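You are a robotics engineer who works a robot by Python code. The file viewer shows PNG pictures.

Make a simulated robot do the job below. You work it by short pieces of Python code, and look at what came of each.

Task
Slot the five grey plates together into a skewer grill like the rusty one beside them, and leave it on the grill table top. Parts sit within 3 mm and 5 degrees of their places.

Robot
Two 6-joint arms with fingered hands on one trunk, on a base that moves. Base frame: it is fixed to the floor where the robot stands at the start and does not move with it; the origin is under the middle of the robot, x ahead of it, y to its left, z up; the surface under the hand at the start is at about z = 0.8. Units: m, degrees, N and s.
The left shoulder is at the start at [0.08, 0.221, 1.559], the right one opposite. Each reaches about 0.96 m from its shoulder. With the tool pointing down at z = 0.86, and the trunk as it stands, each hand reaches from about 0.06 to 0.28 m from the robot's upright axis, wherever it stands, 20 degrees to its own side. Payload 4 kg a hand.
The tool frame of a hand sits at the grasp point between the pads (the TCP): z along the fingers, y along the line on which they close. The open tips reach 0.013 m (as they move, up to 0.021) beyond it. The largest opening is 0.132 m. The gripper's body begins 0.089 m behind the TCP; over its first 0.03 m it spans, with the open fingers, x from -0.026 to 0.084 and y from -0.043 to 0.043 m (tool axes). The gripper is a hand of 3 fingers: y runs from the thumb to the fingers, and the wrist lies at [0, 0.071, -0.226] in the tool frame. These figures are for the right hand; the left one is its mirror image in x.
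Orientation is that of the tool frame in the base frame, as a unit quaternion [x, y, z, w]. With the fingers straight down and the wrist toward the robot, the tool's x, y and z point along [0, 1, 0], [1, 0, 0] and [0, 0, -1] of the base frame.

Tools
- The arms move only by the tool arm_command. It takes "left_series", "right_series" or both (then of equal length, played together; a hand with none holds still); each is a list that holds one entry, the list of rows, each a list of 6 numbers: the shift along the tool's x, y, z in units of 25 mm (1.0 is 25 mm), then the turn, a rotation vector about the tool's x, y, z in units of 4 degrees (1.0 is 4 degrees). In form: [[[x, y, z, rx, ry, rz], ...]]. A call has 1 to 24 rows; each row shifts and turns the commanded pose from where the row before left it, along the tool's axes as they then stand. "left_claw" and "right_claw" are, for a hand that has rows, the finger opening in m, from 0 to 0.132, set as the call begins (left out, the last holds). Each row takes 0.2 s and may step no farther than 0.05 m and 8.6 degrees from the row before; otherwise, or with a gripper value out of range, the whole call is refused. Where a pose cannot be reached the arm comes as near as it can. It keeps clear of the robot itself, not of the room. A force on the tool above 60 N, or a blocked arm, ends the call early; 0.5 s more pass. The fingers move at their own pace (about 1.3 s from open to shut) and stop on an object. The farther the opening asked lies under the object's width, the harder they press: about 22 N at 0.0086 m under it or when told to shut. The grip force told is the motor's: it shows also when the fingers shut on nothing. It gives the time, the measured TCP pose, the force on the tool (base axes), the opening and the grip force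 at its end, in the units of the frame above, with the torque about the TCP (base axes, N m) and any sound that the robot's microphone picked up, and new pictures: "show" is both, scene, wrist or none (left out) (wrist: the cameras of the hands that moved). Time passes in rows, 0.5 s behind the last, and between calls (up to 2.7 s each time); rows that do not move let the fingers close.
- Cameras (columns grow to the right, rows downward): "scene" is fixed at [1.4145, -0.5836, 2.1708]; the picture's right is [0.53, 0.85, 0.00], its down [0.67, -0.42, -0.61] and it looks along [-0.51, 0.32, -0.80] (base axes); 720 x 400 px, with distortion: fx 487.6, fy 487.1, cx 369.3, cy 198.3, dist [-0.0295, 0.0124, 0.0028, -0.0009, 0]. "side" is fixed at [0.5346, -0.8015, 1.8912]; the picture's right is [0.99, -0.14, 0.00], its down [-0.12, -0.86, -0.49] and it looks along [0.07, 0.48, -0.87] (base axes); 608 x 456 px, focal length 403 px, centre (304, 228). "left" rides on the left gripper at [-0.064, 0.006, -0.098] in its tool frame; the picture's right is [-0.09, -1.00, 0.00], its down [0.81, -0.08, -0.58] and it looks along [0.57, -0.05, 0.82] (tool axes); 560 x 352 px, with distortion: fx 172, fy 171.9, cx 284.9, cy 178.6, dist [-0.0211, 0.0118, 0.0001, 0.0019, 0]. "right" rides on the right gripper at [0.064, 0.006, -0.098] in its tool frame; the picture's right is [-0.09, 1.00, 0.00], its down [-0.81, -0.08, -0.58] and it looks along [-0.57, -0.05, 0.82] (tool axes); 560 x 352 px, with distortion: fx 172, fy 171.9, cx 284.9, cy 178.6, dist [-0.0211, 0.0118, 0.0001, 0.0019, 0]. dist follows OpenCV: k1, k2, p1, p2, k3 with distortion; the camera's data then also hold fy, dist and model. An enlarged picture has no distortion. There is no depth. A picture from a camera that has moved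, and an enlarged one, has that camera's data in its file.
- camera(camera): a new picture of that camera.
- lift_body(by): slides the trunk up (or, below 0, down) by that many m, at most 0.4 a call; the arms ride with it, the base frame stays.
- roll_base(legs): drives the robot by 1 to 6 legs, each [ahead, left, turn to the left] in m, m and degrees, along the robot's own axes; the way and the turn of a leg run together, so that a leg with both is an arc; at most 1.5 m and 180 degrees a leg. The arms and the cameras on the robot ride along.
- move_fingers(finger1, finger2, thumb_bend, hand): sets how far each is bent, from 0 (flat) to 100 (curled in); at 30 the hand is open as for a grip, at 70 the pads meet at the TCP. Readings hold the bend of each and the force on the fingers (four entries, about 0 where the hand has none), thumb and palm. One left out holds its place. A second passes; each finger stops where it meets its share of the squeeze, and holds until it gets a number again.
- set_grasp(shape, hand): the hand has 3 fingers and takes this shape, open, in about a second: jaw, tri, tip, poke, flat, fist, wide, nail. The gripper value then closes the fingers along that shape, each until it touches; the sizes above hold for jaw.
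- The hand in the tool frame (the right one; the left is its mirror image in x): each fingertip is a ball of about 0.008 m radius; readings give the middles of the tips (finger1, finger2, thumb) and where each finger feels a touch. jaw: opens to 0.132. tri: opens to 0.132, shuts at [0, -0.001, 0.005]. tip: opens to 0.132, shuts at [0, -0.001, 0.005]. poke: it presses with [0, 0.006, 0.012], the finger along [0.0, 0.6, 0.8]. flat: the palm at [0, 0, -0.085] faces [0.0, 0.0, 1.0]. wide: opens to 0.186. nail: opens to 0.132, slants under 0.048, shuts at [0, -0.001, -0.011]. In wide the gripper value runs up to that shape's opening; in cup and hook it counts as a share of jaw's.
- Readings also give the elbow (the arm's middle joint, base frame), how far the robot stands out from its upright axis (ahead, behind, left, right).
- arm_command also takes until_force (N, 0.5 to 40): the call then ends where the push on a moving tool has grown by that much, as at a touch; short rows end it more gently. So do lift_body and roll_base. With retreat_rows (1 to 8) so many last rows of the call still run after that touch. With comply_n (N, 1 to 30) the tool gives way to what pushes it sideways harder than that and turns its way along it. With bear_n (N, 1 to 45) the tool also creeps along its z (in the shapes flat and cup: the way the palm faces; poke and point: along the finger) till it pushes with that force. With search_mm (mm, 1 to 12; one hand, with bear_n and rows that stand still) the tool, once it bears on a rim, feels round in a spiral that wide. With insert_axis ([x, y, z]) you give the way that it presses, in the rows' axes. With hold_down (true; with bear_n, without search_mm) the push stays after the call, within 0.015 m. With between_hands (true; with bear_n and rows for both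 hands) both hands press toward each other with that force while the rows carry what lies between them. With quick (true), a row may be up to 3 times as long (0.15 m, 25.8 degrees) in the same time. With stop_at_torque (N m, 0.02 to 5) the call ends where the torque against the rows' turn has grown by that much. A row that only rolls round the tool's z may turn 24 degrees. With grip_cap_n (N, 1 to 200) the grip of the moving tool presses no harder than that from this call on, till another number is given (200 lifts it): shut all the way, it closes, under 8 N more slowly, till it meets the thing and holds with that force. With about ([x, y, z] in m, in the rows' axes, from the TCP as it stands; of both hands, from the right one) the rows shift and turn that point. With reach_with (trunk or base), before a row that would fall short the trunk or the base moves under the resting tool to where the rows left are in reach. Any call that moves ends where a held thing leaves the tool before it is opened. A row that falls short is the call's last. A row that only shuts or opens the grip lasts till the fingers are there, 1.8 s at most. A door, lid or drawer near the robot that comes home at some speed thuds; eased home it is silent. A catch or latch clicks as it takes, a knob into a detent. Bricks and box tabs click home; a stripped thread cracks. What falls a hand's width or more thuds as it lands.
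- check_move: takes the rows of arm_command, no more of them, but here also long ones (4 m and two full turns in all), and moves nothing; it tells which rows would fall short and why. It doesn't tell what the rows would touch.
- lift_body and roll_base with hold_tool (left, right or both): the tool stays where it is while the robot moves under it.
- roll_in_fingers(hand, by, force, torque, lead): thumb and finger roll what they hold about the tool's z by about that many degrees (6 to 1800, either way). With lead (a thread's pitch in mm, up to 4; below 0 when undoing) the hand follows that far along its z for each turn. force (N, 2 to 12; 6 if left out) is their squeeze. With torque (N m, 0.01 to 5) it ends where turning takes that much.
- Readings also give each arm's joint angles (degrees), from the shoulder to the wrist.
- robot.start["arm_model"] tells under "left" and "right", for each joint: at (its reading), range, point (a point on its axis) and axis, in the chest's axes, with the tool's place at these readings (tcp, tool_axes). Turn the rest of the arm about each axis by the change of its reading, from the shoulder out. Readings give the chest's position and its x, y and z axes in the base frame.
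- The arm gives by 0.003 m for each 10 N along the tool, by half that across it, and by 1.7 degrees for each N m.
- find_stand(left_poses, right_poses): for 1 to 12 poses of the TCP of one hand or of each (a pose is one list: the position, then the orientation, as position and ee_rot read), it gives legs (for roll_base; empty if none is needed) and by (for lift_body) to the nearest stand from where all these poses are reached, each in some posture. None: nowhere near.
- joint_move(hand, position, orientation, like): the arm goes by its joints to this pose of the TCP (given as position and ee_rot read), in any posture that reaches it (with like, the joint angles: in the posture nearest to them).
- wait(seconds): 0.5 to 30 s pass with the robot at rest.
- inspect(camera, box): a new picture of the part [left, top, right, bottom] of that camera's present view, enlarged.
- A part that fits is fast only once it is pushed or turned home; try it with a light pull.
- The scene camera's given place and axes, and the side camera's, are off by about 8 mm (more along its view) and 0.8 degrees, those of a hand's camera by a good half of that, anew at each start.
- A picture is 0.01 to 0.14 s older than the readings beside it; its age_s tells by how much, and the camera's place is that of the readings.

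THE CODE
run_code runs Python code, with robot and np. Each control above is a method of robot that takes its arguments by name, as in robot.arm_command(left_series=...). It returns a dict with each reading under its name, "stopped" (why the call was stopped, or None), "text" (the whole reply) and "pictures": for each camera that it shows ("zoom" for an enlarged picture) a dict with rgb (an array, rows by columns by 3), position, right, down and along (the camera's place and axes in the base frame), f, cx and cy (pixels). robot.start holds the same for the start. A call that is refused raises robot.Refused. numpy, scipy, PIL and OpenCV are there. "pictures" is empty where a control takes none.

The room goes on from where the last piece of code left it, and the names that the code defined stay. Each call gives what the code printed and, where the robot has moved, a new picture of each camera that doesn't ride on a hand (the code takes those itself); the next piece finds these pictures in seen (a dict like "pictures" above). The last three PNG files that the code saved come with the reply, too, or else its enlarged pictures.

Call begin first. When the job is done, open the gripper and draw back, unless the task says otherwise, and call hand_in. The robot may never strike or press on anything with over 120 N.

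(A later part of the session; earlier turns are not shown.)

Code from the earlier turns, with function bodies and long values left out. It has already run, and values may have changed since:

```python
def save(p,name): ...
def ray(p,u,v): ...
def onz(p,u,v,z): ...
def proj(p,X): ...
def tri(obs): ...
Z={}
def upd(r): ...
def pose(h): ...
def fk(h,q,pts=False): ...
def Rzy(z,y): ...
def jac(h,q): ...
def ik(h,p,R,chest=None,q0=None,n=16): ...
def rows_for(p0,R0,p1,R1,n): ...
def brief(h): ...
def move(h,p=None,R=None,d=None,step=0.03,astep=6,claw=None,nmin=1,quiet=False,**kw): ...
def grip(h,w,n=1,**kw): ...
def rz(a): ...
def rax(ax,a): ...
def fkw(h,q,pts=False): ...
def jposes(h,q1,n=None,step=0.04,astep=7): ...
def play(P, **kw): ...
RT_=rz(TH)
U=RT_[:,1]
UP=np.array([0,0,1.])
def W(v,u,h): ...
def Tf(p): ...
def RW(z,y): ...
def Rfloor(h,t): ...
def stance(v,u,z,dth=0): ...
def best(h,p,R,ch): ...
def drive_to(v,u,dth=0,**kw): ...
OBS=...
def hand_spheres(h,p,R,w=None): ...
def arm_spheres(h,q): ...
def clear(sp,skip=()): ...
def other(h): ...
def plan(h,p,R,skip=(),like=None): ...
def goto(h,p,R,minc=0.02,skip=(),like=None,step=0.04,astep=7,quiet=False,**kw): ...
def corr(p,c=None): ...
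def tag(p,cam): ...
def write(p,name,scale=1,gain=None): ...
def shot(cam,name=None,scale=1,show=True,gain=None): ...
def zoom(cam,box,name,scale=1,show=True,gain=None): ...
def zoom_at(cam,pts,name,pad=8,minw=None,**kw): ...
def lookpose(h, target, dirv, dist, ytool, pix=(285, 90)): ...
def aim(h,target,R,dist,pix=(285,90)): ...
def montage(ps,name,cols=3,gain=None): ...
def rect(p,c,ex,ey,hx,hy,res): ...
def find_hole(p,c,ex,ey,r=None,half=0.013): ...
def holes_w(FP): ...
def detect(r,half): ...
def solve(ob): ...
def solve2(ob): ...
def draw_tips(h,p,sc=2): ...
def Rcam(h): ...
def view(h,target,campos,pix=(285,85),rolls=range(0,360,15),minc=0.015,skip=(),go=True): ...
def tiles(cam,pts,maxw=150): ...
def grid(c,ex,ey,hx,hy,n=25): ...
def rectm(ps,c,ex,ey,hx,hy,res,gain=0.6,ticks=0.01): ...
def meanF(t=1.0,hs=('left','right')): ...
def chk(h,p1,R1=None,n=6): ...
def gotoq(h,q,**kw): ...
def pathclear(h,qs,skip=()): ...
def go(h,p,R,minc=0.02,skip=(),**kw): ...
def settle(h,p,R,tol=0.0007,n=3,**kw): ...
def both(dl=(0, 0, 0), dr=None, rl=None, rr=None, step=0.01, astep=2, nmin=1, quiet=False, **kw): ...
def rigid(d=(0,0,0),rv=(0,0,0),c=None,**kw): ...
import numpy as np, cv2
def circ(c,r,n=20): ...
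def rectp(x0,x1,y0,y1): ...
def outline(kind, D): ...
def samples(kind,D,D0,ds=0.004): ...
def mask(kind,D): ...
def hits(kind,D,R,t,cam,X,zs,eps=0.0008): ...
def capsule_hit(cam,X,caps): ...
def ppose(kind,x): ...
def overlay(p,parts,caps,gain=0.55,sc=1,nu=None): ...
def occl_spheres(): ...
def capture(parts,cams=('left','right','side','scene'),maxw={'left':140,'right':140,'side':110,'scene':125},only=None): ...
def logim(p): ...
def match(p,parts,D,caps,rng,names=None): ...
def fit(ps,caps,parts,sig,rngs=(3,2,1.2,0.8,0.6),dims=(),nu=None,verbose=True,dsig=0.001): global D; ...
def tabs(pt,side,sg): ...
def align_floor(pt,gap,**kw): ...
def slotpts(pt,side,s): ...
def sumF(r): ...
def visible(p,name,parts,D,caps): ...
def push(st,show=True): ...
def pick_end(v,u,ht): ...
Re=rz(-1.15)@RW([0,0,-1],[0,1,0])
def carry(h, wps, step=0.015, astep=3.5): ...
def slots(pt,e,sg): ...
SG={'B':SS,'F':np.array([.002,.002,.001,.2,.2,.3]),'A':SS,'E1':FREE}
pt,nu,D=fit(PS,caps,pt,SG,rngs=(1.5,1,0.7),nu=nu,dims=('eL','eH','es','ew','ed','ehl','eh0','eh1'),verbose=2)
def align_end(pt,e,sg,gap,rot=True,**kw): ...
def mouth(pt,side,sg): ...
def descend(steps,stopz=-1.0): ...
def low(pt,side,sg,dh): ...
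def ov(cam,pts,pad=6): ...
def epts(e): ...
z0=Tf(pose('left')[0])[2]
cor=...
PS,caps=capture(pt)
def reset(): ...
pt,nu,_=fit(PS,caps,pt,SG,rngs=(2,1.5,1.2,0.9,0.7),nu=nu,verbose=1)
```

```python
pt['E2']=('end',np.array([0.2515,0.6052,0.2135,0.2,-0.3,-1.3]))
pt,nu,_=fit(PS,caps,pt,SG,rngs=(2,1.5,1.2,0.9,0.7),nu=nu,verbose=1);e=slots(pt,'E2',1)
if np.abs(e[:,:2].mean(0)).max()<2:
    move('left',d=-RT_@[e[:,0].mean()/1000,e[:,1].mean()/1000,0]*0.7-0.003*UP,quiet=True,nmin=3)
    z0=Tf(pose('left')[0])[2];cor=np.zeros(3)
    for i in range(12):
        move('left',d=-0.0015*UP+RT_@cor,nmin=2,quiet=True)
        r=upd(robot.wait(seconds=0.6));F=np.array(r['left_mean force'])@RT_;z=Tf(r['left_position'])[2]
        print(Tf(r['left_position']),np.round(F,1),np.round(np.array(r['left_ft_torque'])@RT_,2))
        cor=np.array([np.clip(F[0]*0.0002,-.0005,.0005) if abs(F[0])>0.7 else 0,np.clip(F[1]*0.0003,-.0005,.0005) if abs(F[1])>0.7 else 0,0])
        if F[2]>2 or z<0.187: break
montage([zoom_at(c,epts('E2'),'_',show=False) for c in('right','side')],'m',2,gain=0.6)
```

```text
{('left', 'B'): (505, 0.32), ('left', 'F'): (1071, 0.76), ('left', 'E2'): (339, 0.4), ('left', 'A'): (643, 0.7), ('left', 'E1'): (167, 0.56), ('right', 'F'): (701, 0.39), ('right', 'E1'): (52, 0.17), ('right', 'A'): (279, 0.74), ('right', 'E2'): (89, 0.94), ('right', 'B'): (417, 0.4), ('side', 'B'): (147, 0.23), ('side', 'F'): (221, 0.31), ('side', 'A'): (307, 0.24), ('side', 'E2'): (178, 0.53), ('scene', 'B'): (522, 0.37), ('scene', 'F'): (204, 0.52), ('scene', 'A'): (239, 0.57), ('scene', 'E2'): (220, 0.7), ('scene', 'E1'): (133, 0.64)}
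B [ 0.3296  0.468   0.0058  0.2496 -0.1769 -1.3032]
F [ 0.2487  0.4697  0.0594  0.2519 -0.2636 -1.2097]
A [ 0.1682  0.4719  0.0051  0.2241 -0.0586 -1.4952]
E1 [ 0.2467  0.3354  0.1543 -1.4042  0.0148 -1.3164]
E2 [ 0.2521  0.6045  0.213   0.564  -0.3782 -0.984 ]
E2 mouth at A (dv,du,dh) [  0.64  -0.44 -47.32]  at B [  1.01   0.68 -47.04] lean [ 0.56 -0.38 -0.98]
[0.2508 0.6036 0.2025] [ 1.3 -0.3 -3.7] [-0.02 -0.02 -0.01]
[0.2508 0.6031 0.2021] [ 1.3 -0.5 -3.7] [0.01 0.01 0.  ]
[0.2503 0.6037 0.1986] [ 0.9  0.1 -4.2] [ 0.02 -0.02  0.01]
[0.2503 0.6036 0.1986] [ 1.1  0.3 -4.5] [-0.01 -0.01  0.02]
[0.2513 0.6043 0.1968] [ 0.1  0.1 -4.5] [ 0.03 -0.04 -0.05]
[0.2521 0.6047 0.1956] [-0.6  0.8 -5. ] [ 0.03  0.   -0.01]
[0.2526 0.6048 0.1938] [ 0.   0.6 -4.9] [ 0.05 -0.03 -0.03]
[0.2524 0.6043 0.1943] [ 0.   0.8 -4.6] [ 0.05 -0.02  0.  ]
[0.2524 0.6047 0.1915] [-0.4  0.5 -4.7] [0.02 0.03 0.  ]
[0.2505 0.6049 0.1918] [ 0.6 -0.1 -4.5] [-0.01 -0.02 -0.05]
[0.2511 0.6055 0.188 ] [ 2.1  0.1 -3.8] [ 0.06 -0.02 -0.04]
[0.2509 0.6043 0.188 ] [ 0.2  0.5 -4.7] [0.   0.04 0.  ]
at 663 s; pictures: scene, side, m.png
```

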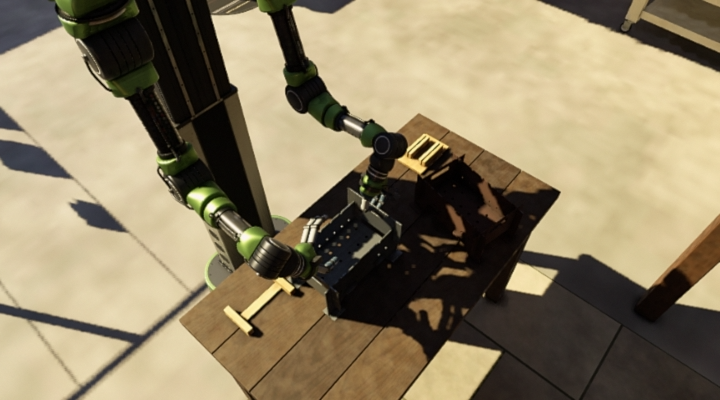

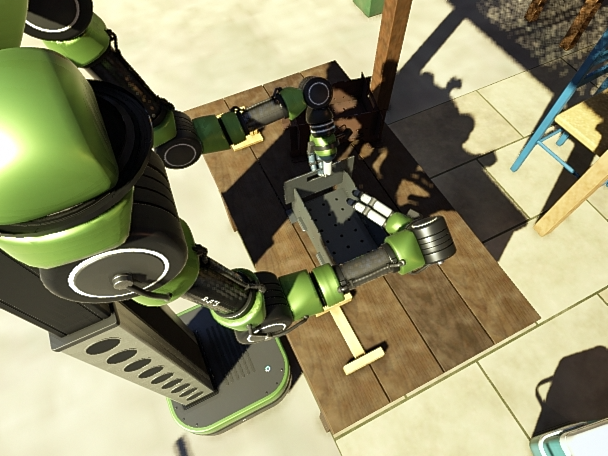

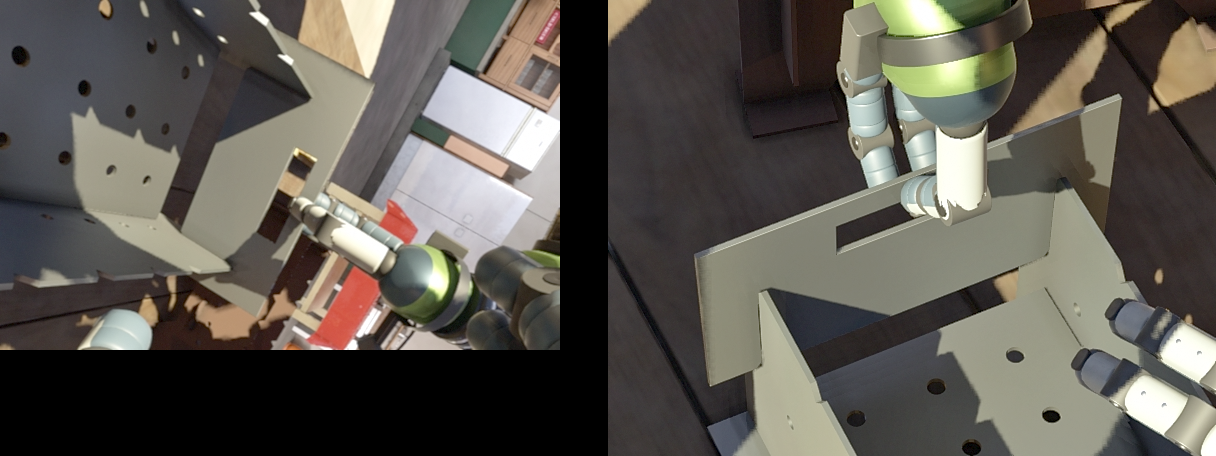

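```python
ok=descend([0.005,0.006,0.006,0.005,0.005,0.004,0.003,0.002,0.002,0.001,0.001,0.001,0.001,0.001,0.001,0.001,0.001],stopz=3)
pl=Tf(pose('left')[0]);pt['E2']=('end',np.array([0.2515,0.6055,0.1545,0.2,-0.2,-1.3]))
PS,caps=capture(pt)
pt,nu,_=fit(PS,caps,pt,SG,rngs=(3,2,1.5,1.2,0.7),nu=nu,verbose=1);e=slots(pt,'E2',1)
montage([zoom_at(c,epts('E2'),'_',show=False) for c in('right','side','scene')],'m',2,gain=0.6)
```

```text
5 [0.2506 0.6048 0.1812] [ 1.   1.  -4.4] [ 0.    0.01 -0.03]
11 [0.2532 0.6059 0.1768] [-1.  -0.4 -4.1] [ 0.02  0.06 -0.01]
17 [0.2522 0.6065 0.1698] [ 0.2 -0.6 -4.4] [ 0.01 -0.   -0.03]
22 [0.2513 0.6063 0.1641] [-0.7 -2.3 -3.4] [ 0.03  0.01 -0.02]
27 [0.2507 0.6048 0.1622] [ 0.7 -1.  -3.7] [-0.02 -0.02  0.  ]
31 [0.2508 0.6061 0.1554] [ 1.  -1.1 -4. ] [ 0.04 -0.03 -0.02]
34 [0.2506 0.604  0.1537] [ 0.   0.6 -5.4] [ 0.03 -0.02 -0.02]
36 [0.2521 0.6044 0.1514] [-0.   0.7 -4.6] [ 0.03  0.   -0.04]
38 [0.2529 0.6041 0.1499] [-0.9  2.3 -3.2] [0.07 0.01 0.01]
39 [0.2524 0.6028 0.1493] [-1.6  2.4 -3.3] [ 0.03  0.   -0.01]
40 [0.2518 0.6059 0.1467] [-1.6  0.3 -1.6] [ 0.    0.01 -0.02]
41 [0.2517 0.606  0.1465] [0.  0.1 1.1] [ 0.03 -0.04 -0.05]
42 [0.2517 0.606  0.1465] [ 0.5 -0.1  1.6] [ 0.03 -0.02 -0.05]
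43 [0.2517 0.6059 0.1463] [1.2 0.5 3.7] [ 0.04 -0.   -0.02]
{('left', 'B'): (264, 0.17), ('left', 'F'): (764, 0.84), ('left', 'E2'): (208, 1.11), ('left', 'A'): (281, 0.75), ('left', 'E1'): (11, 0.71), ('right', 'F'): (690, 0.42), ('right', 'E1'): (54, 0.09), ('right', 'A'): (258, 0.99), ('right', 'E2'): (78, 0.36), ('right', 'B'): (398, 0.39), ('side', 'B'): (120, 0.34), ('side', 'F'): (207, 0.23), ('side', 'A'): (322, 0.28), ('side', 'E2'): (173, 0.49), ('scene', 'B'): (551, 0.33), ('scene', 'F'): (166, 0.38), ('scene', 'A'): (229, 0.58), ('scene', 'E2'): (225, 0.51), ('scene', 'E1'): (129, 0.54)}
B [ 0.3297  0.4683  0.0057  0.2516 -0.2066 -1.2719]
F [ 0.2488  0.4697  0.0594  0.1415 -0.2527 -1.1847]
A [ 0.1683  0.4718  0.0051  0.14   -0.1039 -1.3949]
E1 [ 0.2463  0.3352  0.1549 -1.5005 -0.0557 -1.2969]
E2 [ 0.252   0.6057  0.1547 -0.456  -0.2604 -1.3365]
E2 mouth at A (dv,du,dh) [   0.42   -0.79 -105.31]  at B [   0.51   -0.9  -105.48] lean [-0.46 -0.26 -1.34]
at 682 s; pictures: scene, side, m.png
```

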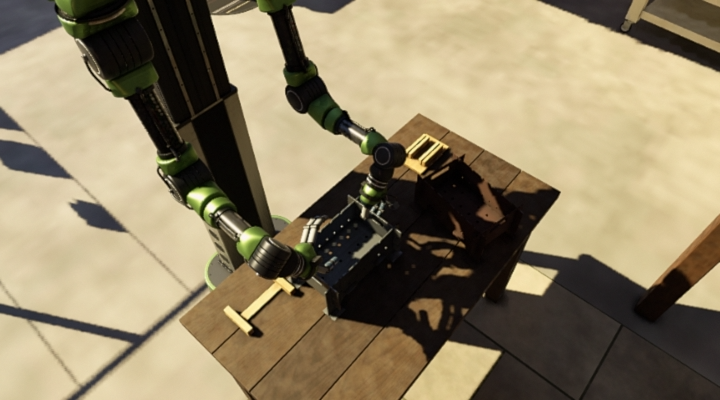

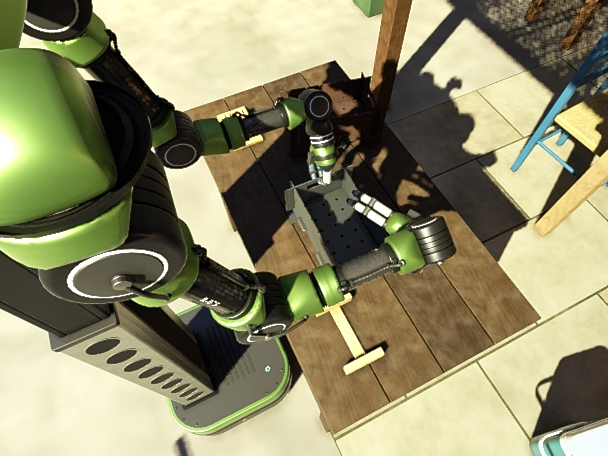

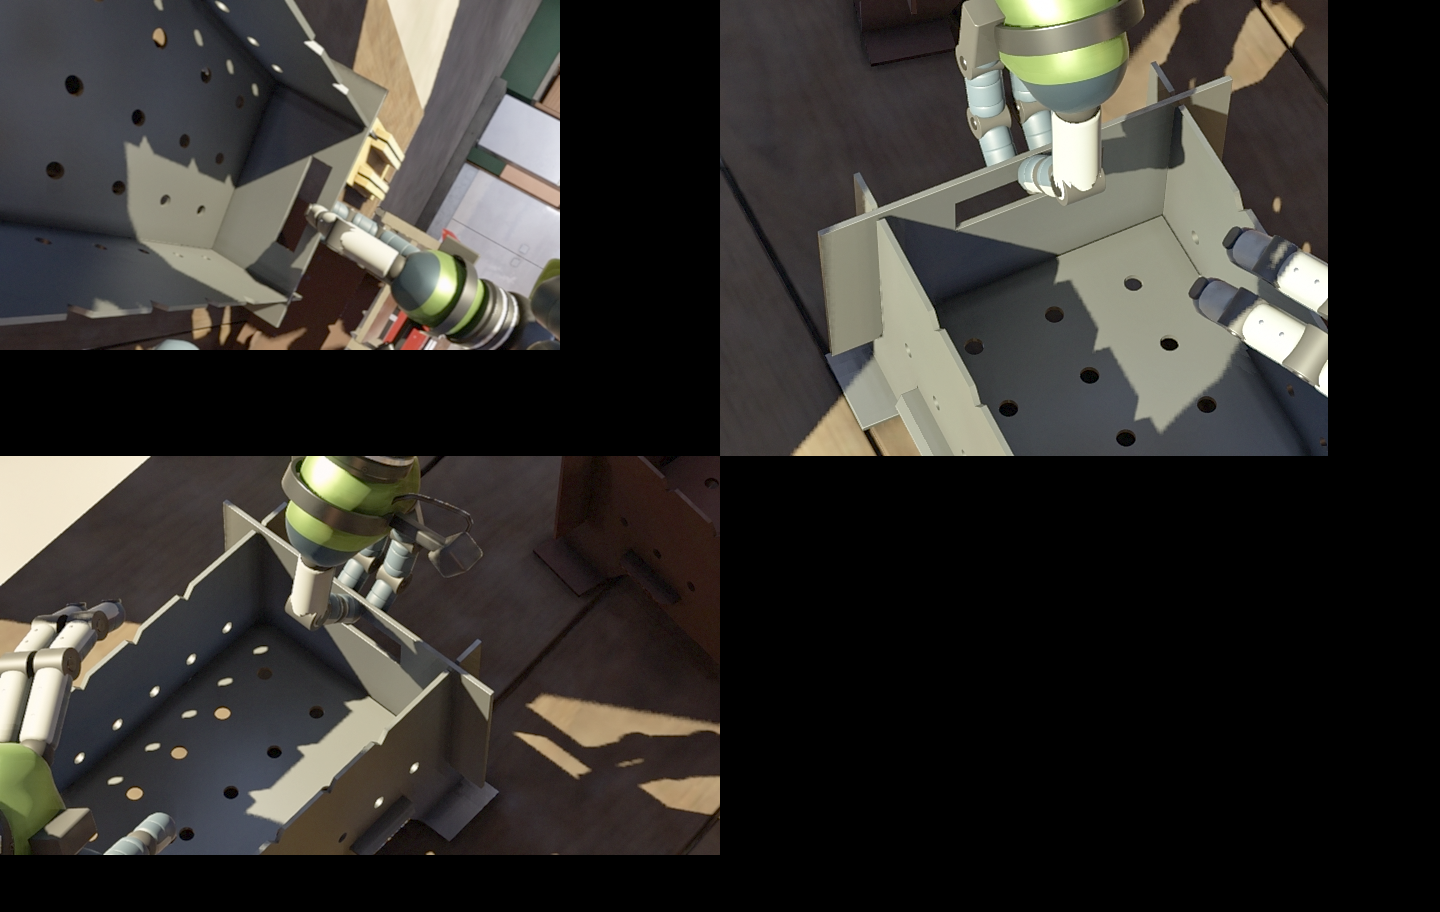

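```python
move('left',d=0.0015*UP,nmin=2,quiet=True)
grip('left',0.012,n=2);grip('left',0.04,n=2)
move('left',d=0.09*UP,step=0.012,quiet=True,until_force=3)
p0,R0=pose('right');carry('right',[(p0-0.22*U+0.0*UP,R0)],step=0.02)
del OBS['held']
carry('left',[(W(0.24,0.66,0.27),Re)],step=0.02)
upd(robot.wait(seconds=2))
PS,caps=capture(pt)
SG['E2']=SG['E1']=np.array([.003,.003,.003,2,.5,.5])
nu['left']=np.array([0.8,1,0.7,3,-4,-2])/1000;nu['right']=np.array([0.5,0,2,-4,3,-0.5])/1000
pt,nu,_=fit(PS,caps,pt,SG,rngs=(3,2,1.5,1.2,0.9,0.7),nu=nu,verbose=1);slots(pt,'E1',-1);slots(pt,'E2',1);tabs(pt,'B',1);tabs(pt,'A',-1)
Rf,tf=ppose('floor',pt['F'][1])
for n in('A','B','E1','E2'):
    R,t=ppose(*pt[n]);c=t+R@([0,D['sh'],0] if n in 'AB' else [0,-D['eH']/2,0]);print(n,'in floor frame (long,cross,up) mm',np.round((c-tf)@Rf*1000,1),'angles',np.round(pt[n][1][3:]-pt['F'][1][3:],1))
G=[W(v,u,h) for v in(0.13,0.37) for u in(0.29,0.65) for h in(0,0.16)]
montage([zoom_at(c,G,'_',show=False,pad=3) for c in('side','scene','left','right')],'m',2,gain=0.65)
```

```text
left p [ 0.6656 -0.1071  0.9454] z [-0.0546  0.0545 -0.997 ] y [-0.2893  0.9548  0.0681] F [-0.5, 0.3, 0.0] T [0.02, -0.02, 0.0] w 0.0111 gf 0.0 q [-3.0, 7.4, 0.0, 84.8, 36.3, -92.2, 94.1]
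  bend [67.0, 67.0, 66.0] ff [0.1, 0.0, 0.1, 0.1, 0.0, 0.0] tips [[-0.0134, 0.0138, 0.0051], [0.012, 0.0131, 0.0052], [-0.0004, -0.0153, 0.004]] None
left p [ 0.6657 -0.1071  0.9454] z [-0.0546  0.0545 -0.997 ] y [-0.2893  0.9548  0.0681] F [0.0, 0.4, 0.0] T [-0.01, 0.0, -0.04] w 0.0392 gf 0.0 q [-3.0, 7.4, 0.0, 84.8, 36.3, -92.2, 94.1]
  bend [58.0, 58.0, 58.0] ff [0.0, 0.1, 0.1, 0.1, 0.0, 0.0] tips [[-0.0115, 0.0274, 0.0051], [0.0114, 0.0282, 0.0047], [0.0, -0.0294, 0.0046]] None
margins 16.0 0.15338658401909713
right p [ 0.8176 -0.5195  1.0733] z [-0.4659  0.7864 -0.4057] y [-0.5927  0.0631  0.8029] F [-0.1, 0.7, -0.3] T [-0.02, -0.02, -0.01] w 0.1102 gf 0.1 q [30.4, 20.8, 0.0, 74.0, 34.2, -99.4, -146.8]
margins 4.0 0.35118356155433256
left p [ 0.6379 -0.0584  1.0675] z [-0.0003  0.002  -1.    ] y [-0.289   0.9573  0.002 ] F [-0.3, 0.7, 1.1] T [-0.02, -0.03, 0.02] w 0.0397 gf 0.0 q [6.8, 6.5, 0.0, 105.5, 43.2, -111.7, 98.9]
{('left', 'B'): (580, 0.25), ('left', 'F'): (886, 0.55), ('left', 'E2'): (423, 0.4), ('left', 'E1'): (240, 0.54), ('left', 'A'): (611, 0.79), ('right', 'F'): (276, 0.53), ('right', 'A'): (444, 0.72), ('right', 'E1'): (269, 0.57), ('right', 'E2'): (100, 0.34), ('right', 'B'): (270, 0.35), ('side', 'B'): (447, 0.25), ('side', 'F'): (287, 0.38), ('side', 'A'): (508, 0.27), ('side', 'E2'): (220, 0.57), ('side', 'E1'): (235, 0.5), ('scene', 'B'): (669, 0.43), ('scene', 'F'): (272, 0.44), ('scene', 'A'): (595, 0.52), ('scene', 'E1'): (338, 0.37), ('scene', 'E2'): (503, 0.49)}
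B [ 0.3293  0.4693  0.0058  0.221  -0.1626 -1.2582]
F [ 0.2485  0.4708  0.0594  0.2439 -0.3875 -1.1682]
A [ 0.168   0.4731  0.005   0.1742 -0.0786 -1.3679]
E1 [ 0.2451  0.3343  0.1534 -0.0798 -0.0885 -1.3926]
E2 [ 0.2514  0.6064  0.1543  0.2185 -0.2276 -1.3025]
E1 mouth at A (dv,du,dh) [   0.06   -1.01 -105.61]  at B [  -0.32   -1.09 -106.01] lean [-0.08 -0.09 -1.39]
E2 mouth at A (dv,du,dh) [   0.12   -0.18 -105.68]  at B [   0.26   -0.01 -105.92] lean [ 0.22 -0.23 -1.3 ]
B right tab (du,dh,gap) [  0.08  -0.35 -16.71]  left tab [  0.08  -0.3  -16.51]
A right tab (du,dh,gap) [ -0.56  -0.86 -16.39]  left tab [ -0.56  -0.7  -16.85]
A in floor frame (long,cross,up) mm [ 0.5 80.6  0.7] angles [-0.1  0.3 -0.2]
B in floor frame (long,cross,up) mm [ -0.1 -80.6   0.4] angles [-0.   0.2 -0.1]
E1 in floor frame (long,cross,up) mm [-136.4    0.2   41.7] angles [-0.3  0.3 -0.2]
E2 in floor frame (long,cross,up) mm [136.   -0.6  41.5] angles [-0.   0.2 -0.1]
at 698 s; pictures: scene, side, m.png
```

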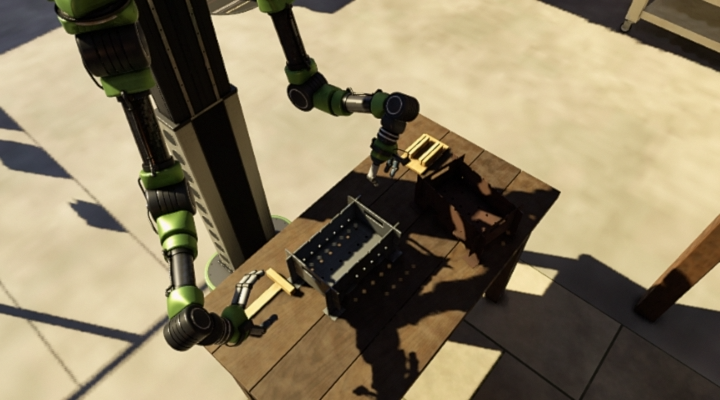

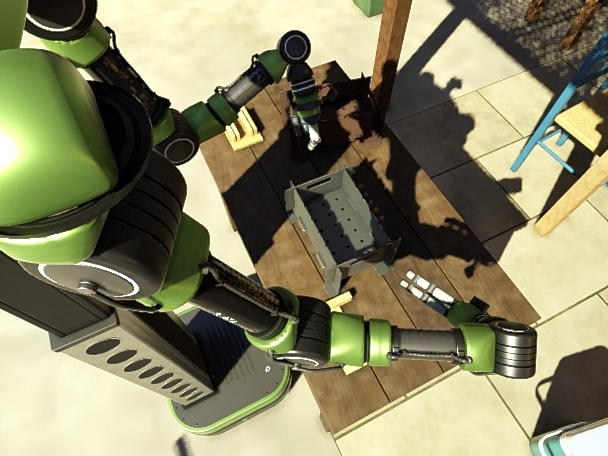

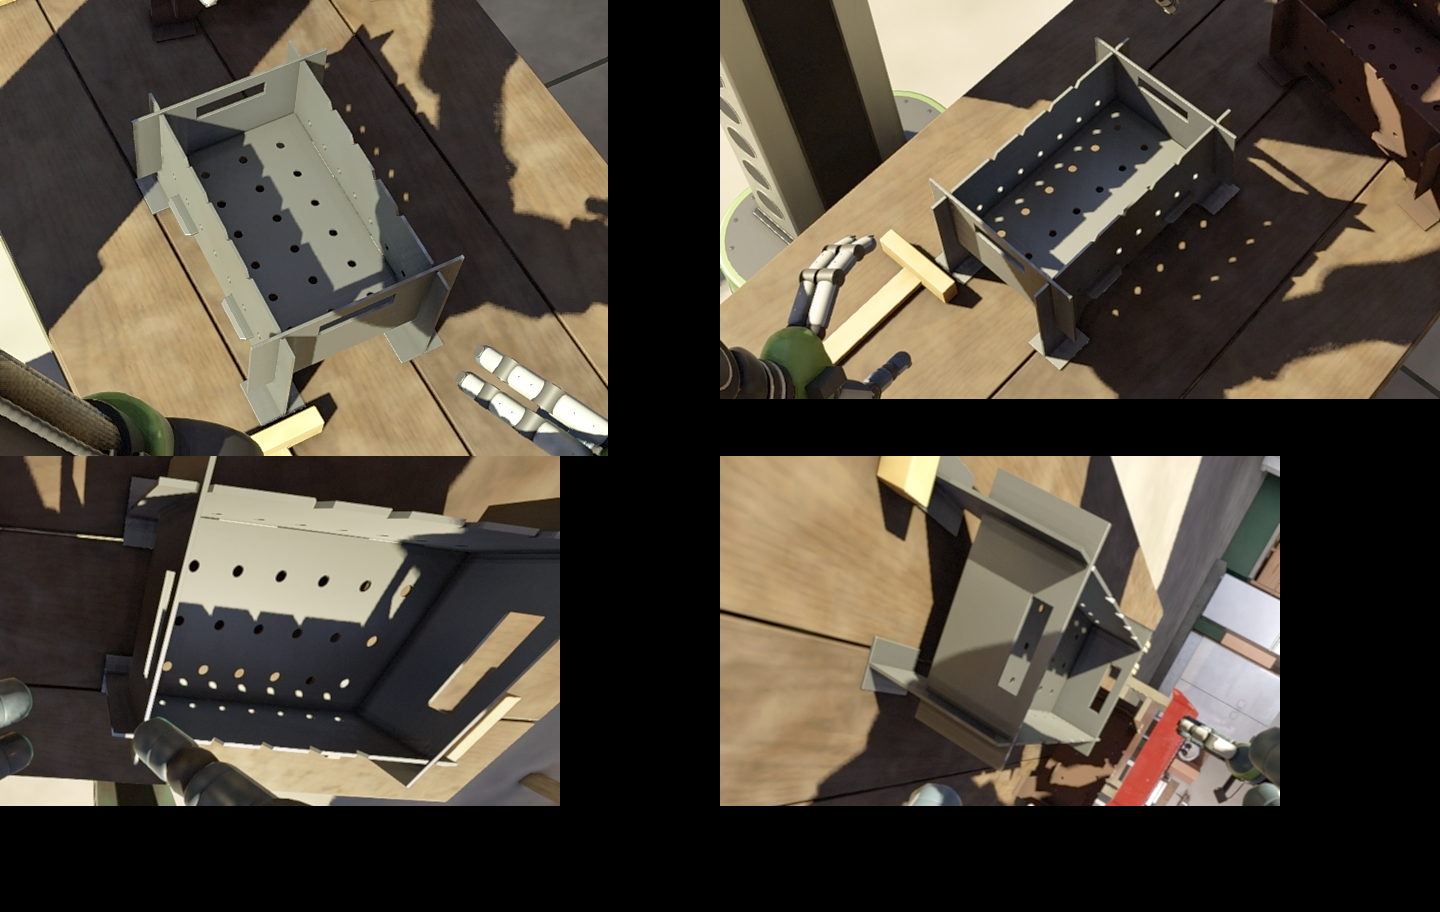

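```python
z=zoom_at('right',[W(0.13,0.28,0.0),W(0.21,0.33,0.03),W(0.13,0.33,0.03)],'_',show=False)
gotoq('right',[40,15,0,110,0,-75,-120],minc=0.04)
gotoq('left',[25,15,0,115,15,-85,90],minc=0.04)
upd(robot.wait(seconds=3))
a=zoom('side',[275,65,395,155],'_',show=False);b=zoom_at('scene',[W(0.05,0.1,0),W(0.22,0.36,0.03),W(0.05,0.36,0)],'_',show=False);c_=zoom('side',[205,75,305,155],'_',show=False);d=zoom_at('side',[W(0.05,0.2,0),W(0.22,0.36,0.03),W(0.05,0.36,0)],'_',show=False)
montage([Z['m1'],a,b,d,z,c_],'m',2,gain=0.65)
```

```text
right at [ 0.3207 -0.0637  0.4099] q [39.8, 14.7, 0.0, 111.1, -0.5, -75.9, -119.8] clear (0.16, 'B', 2) 0.398 err mm [-0.3  3.4  0.4] deg [-0.32  0.46 -0.16]
left at [0.3424 0.9574 0.4453] q [25.2, 14.5, 0.0, 116.4, 15.4, -85.8, 89.9] clear (0.12, 'A', 2) 0.406 err mm [-0.8 -1.3  0.7] deg [-0.17 -0.06 -0.38]
at 707 s; pictures: scene, side, m.png
```

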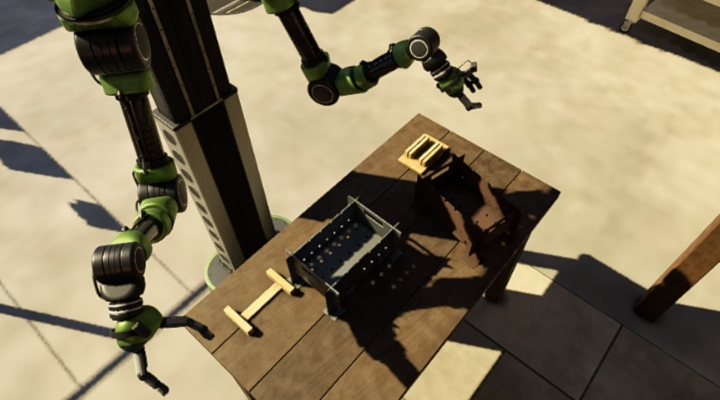

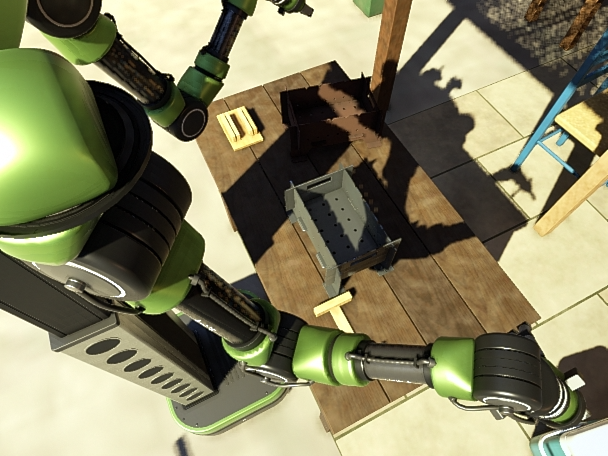

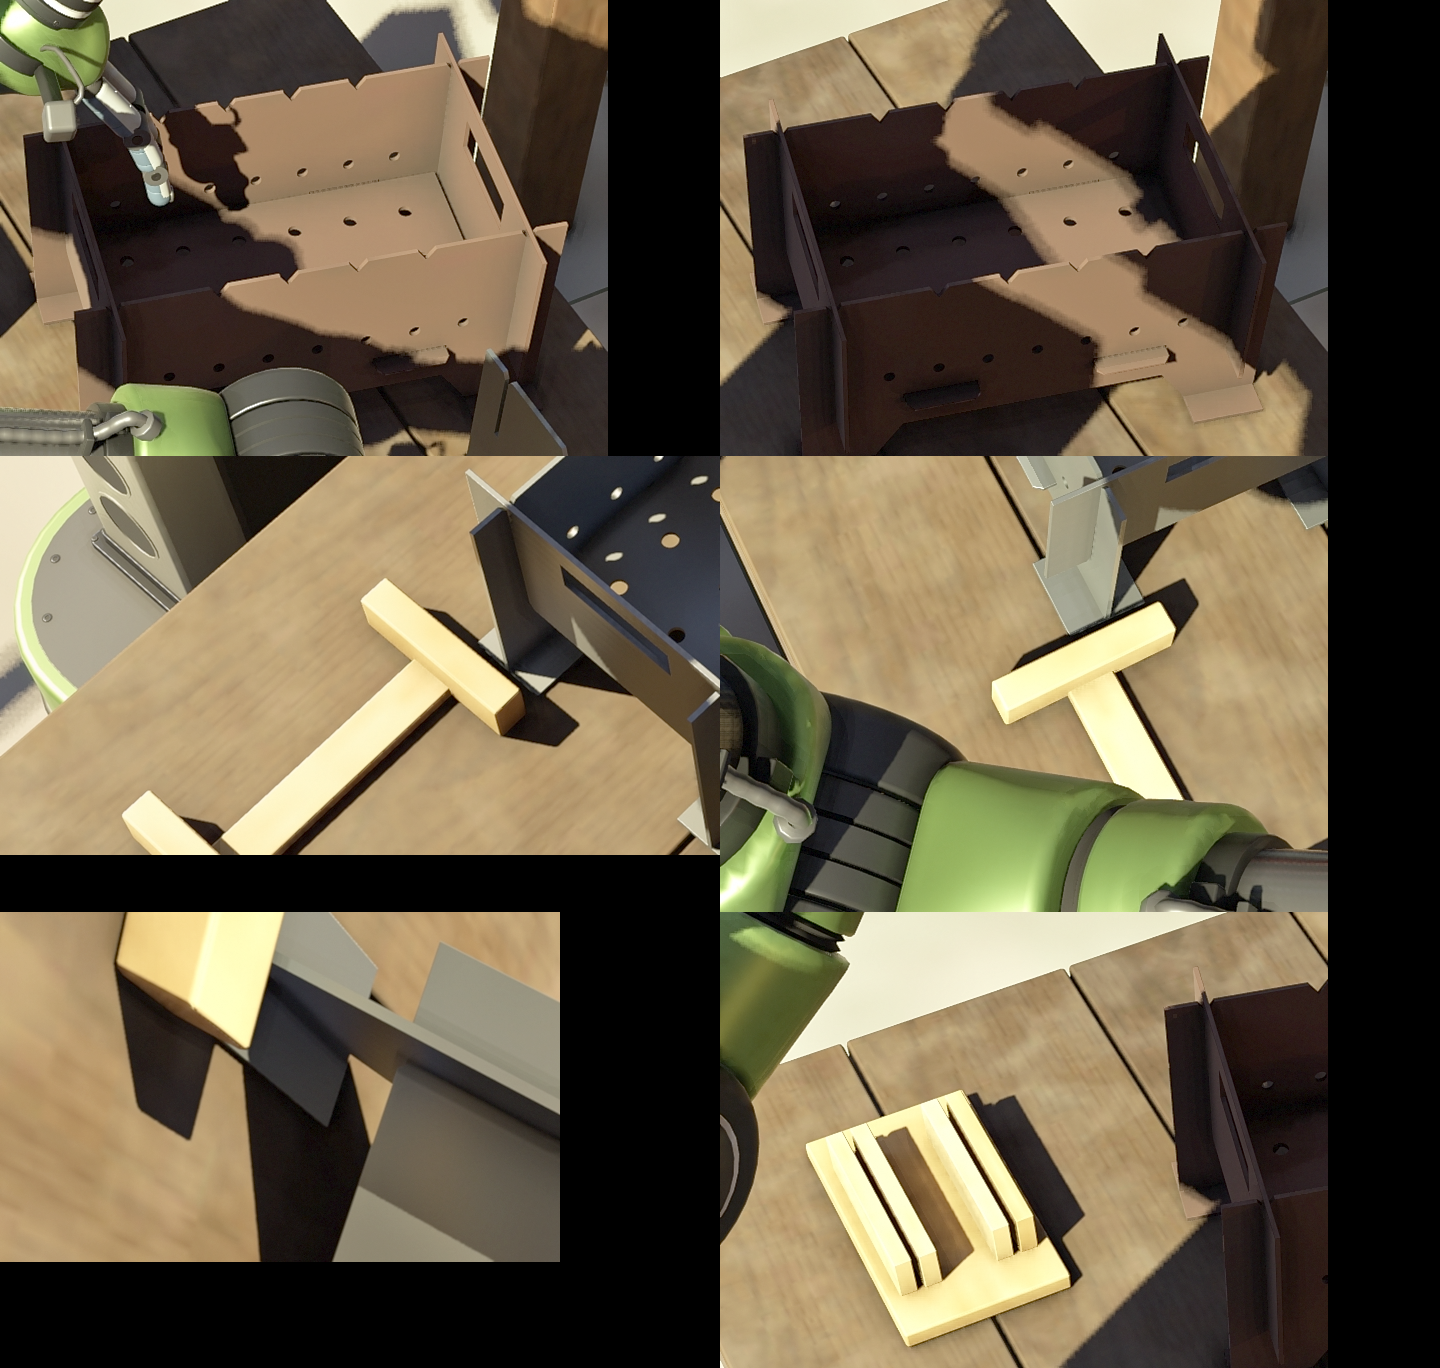

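Request:
hand_in()

```text
Handed in.
```

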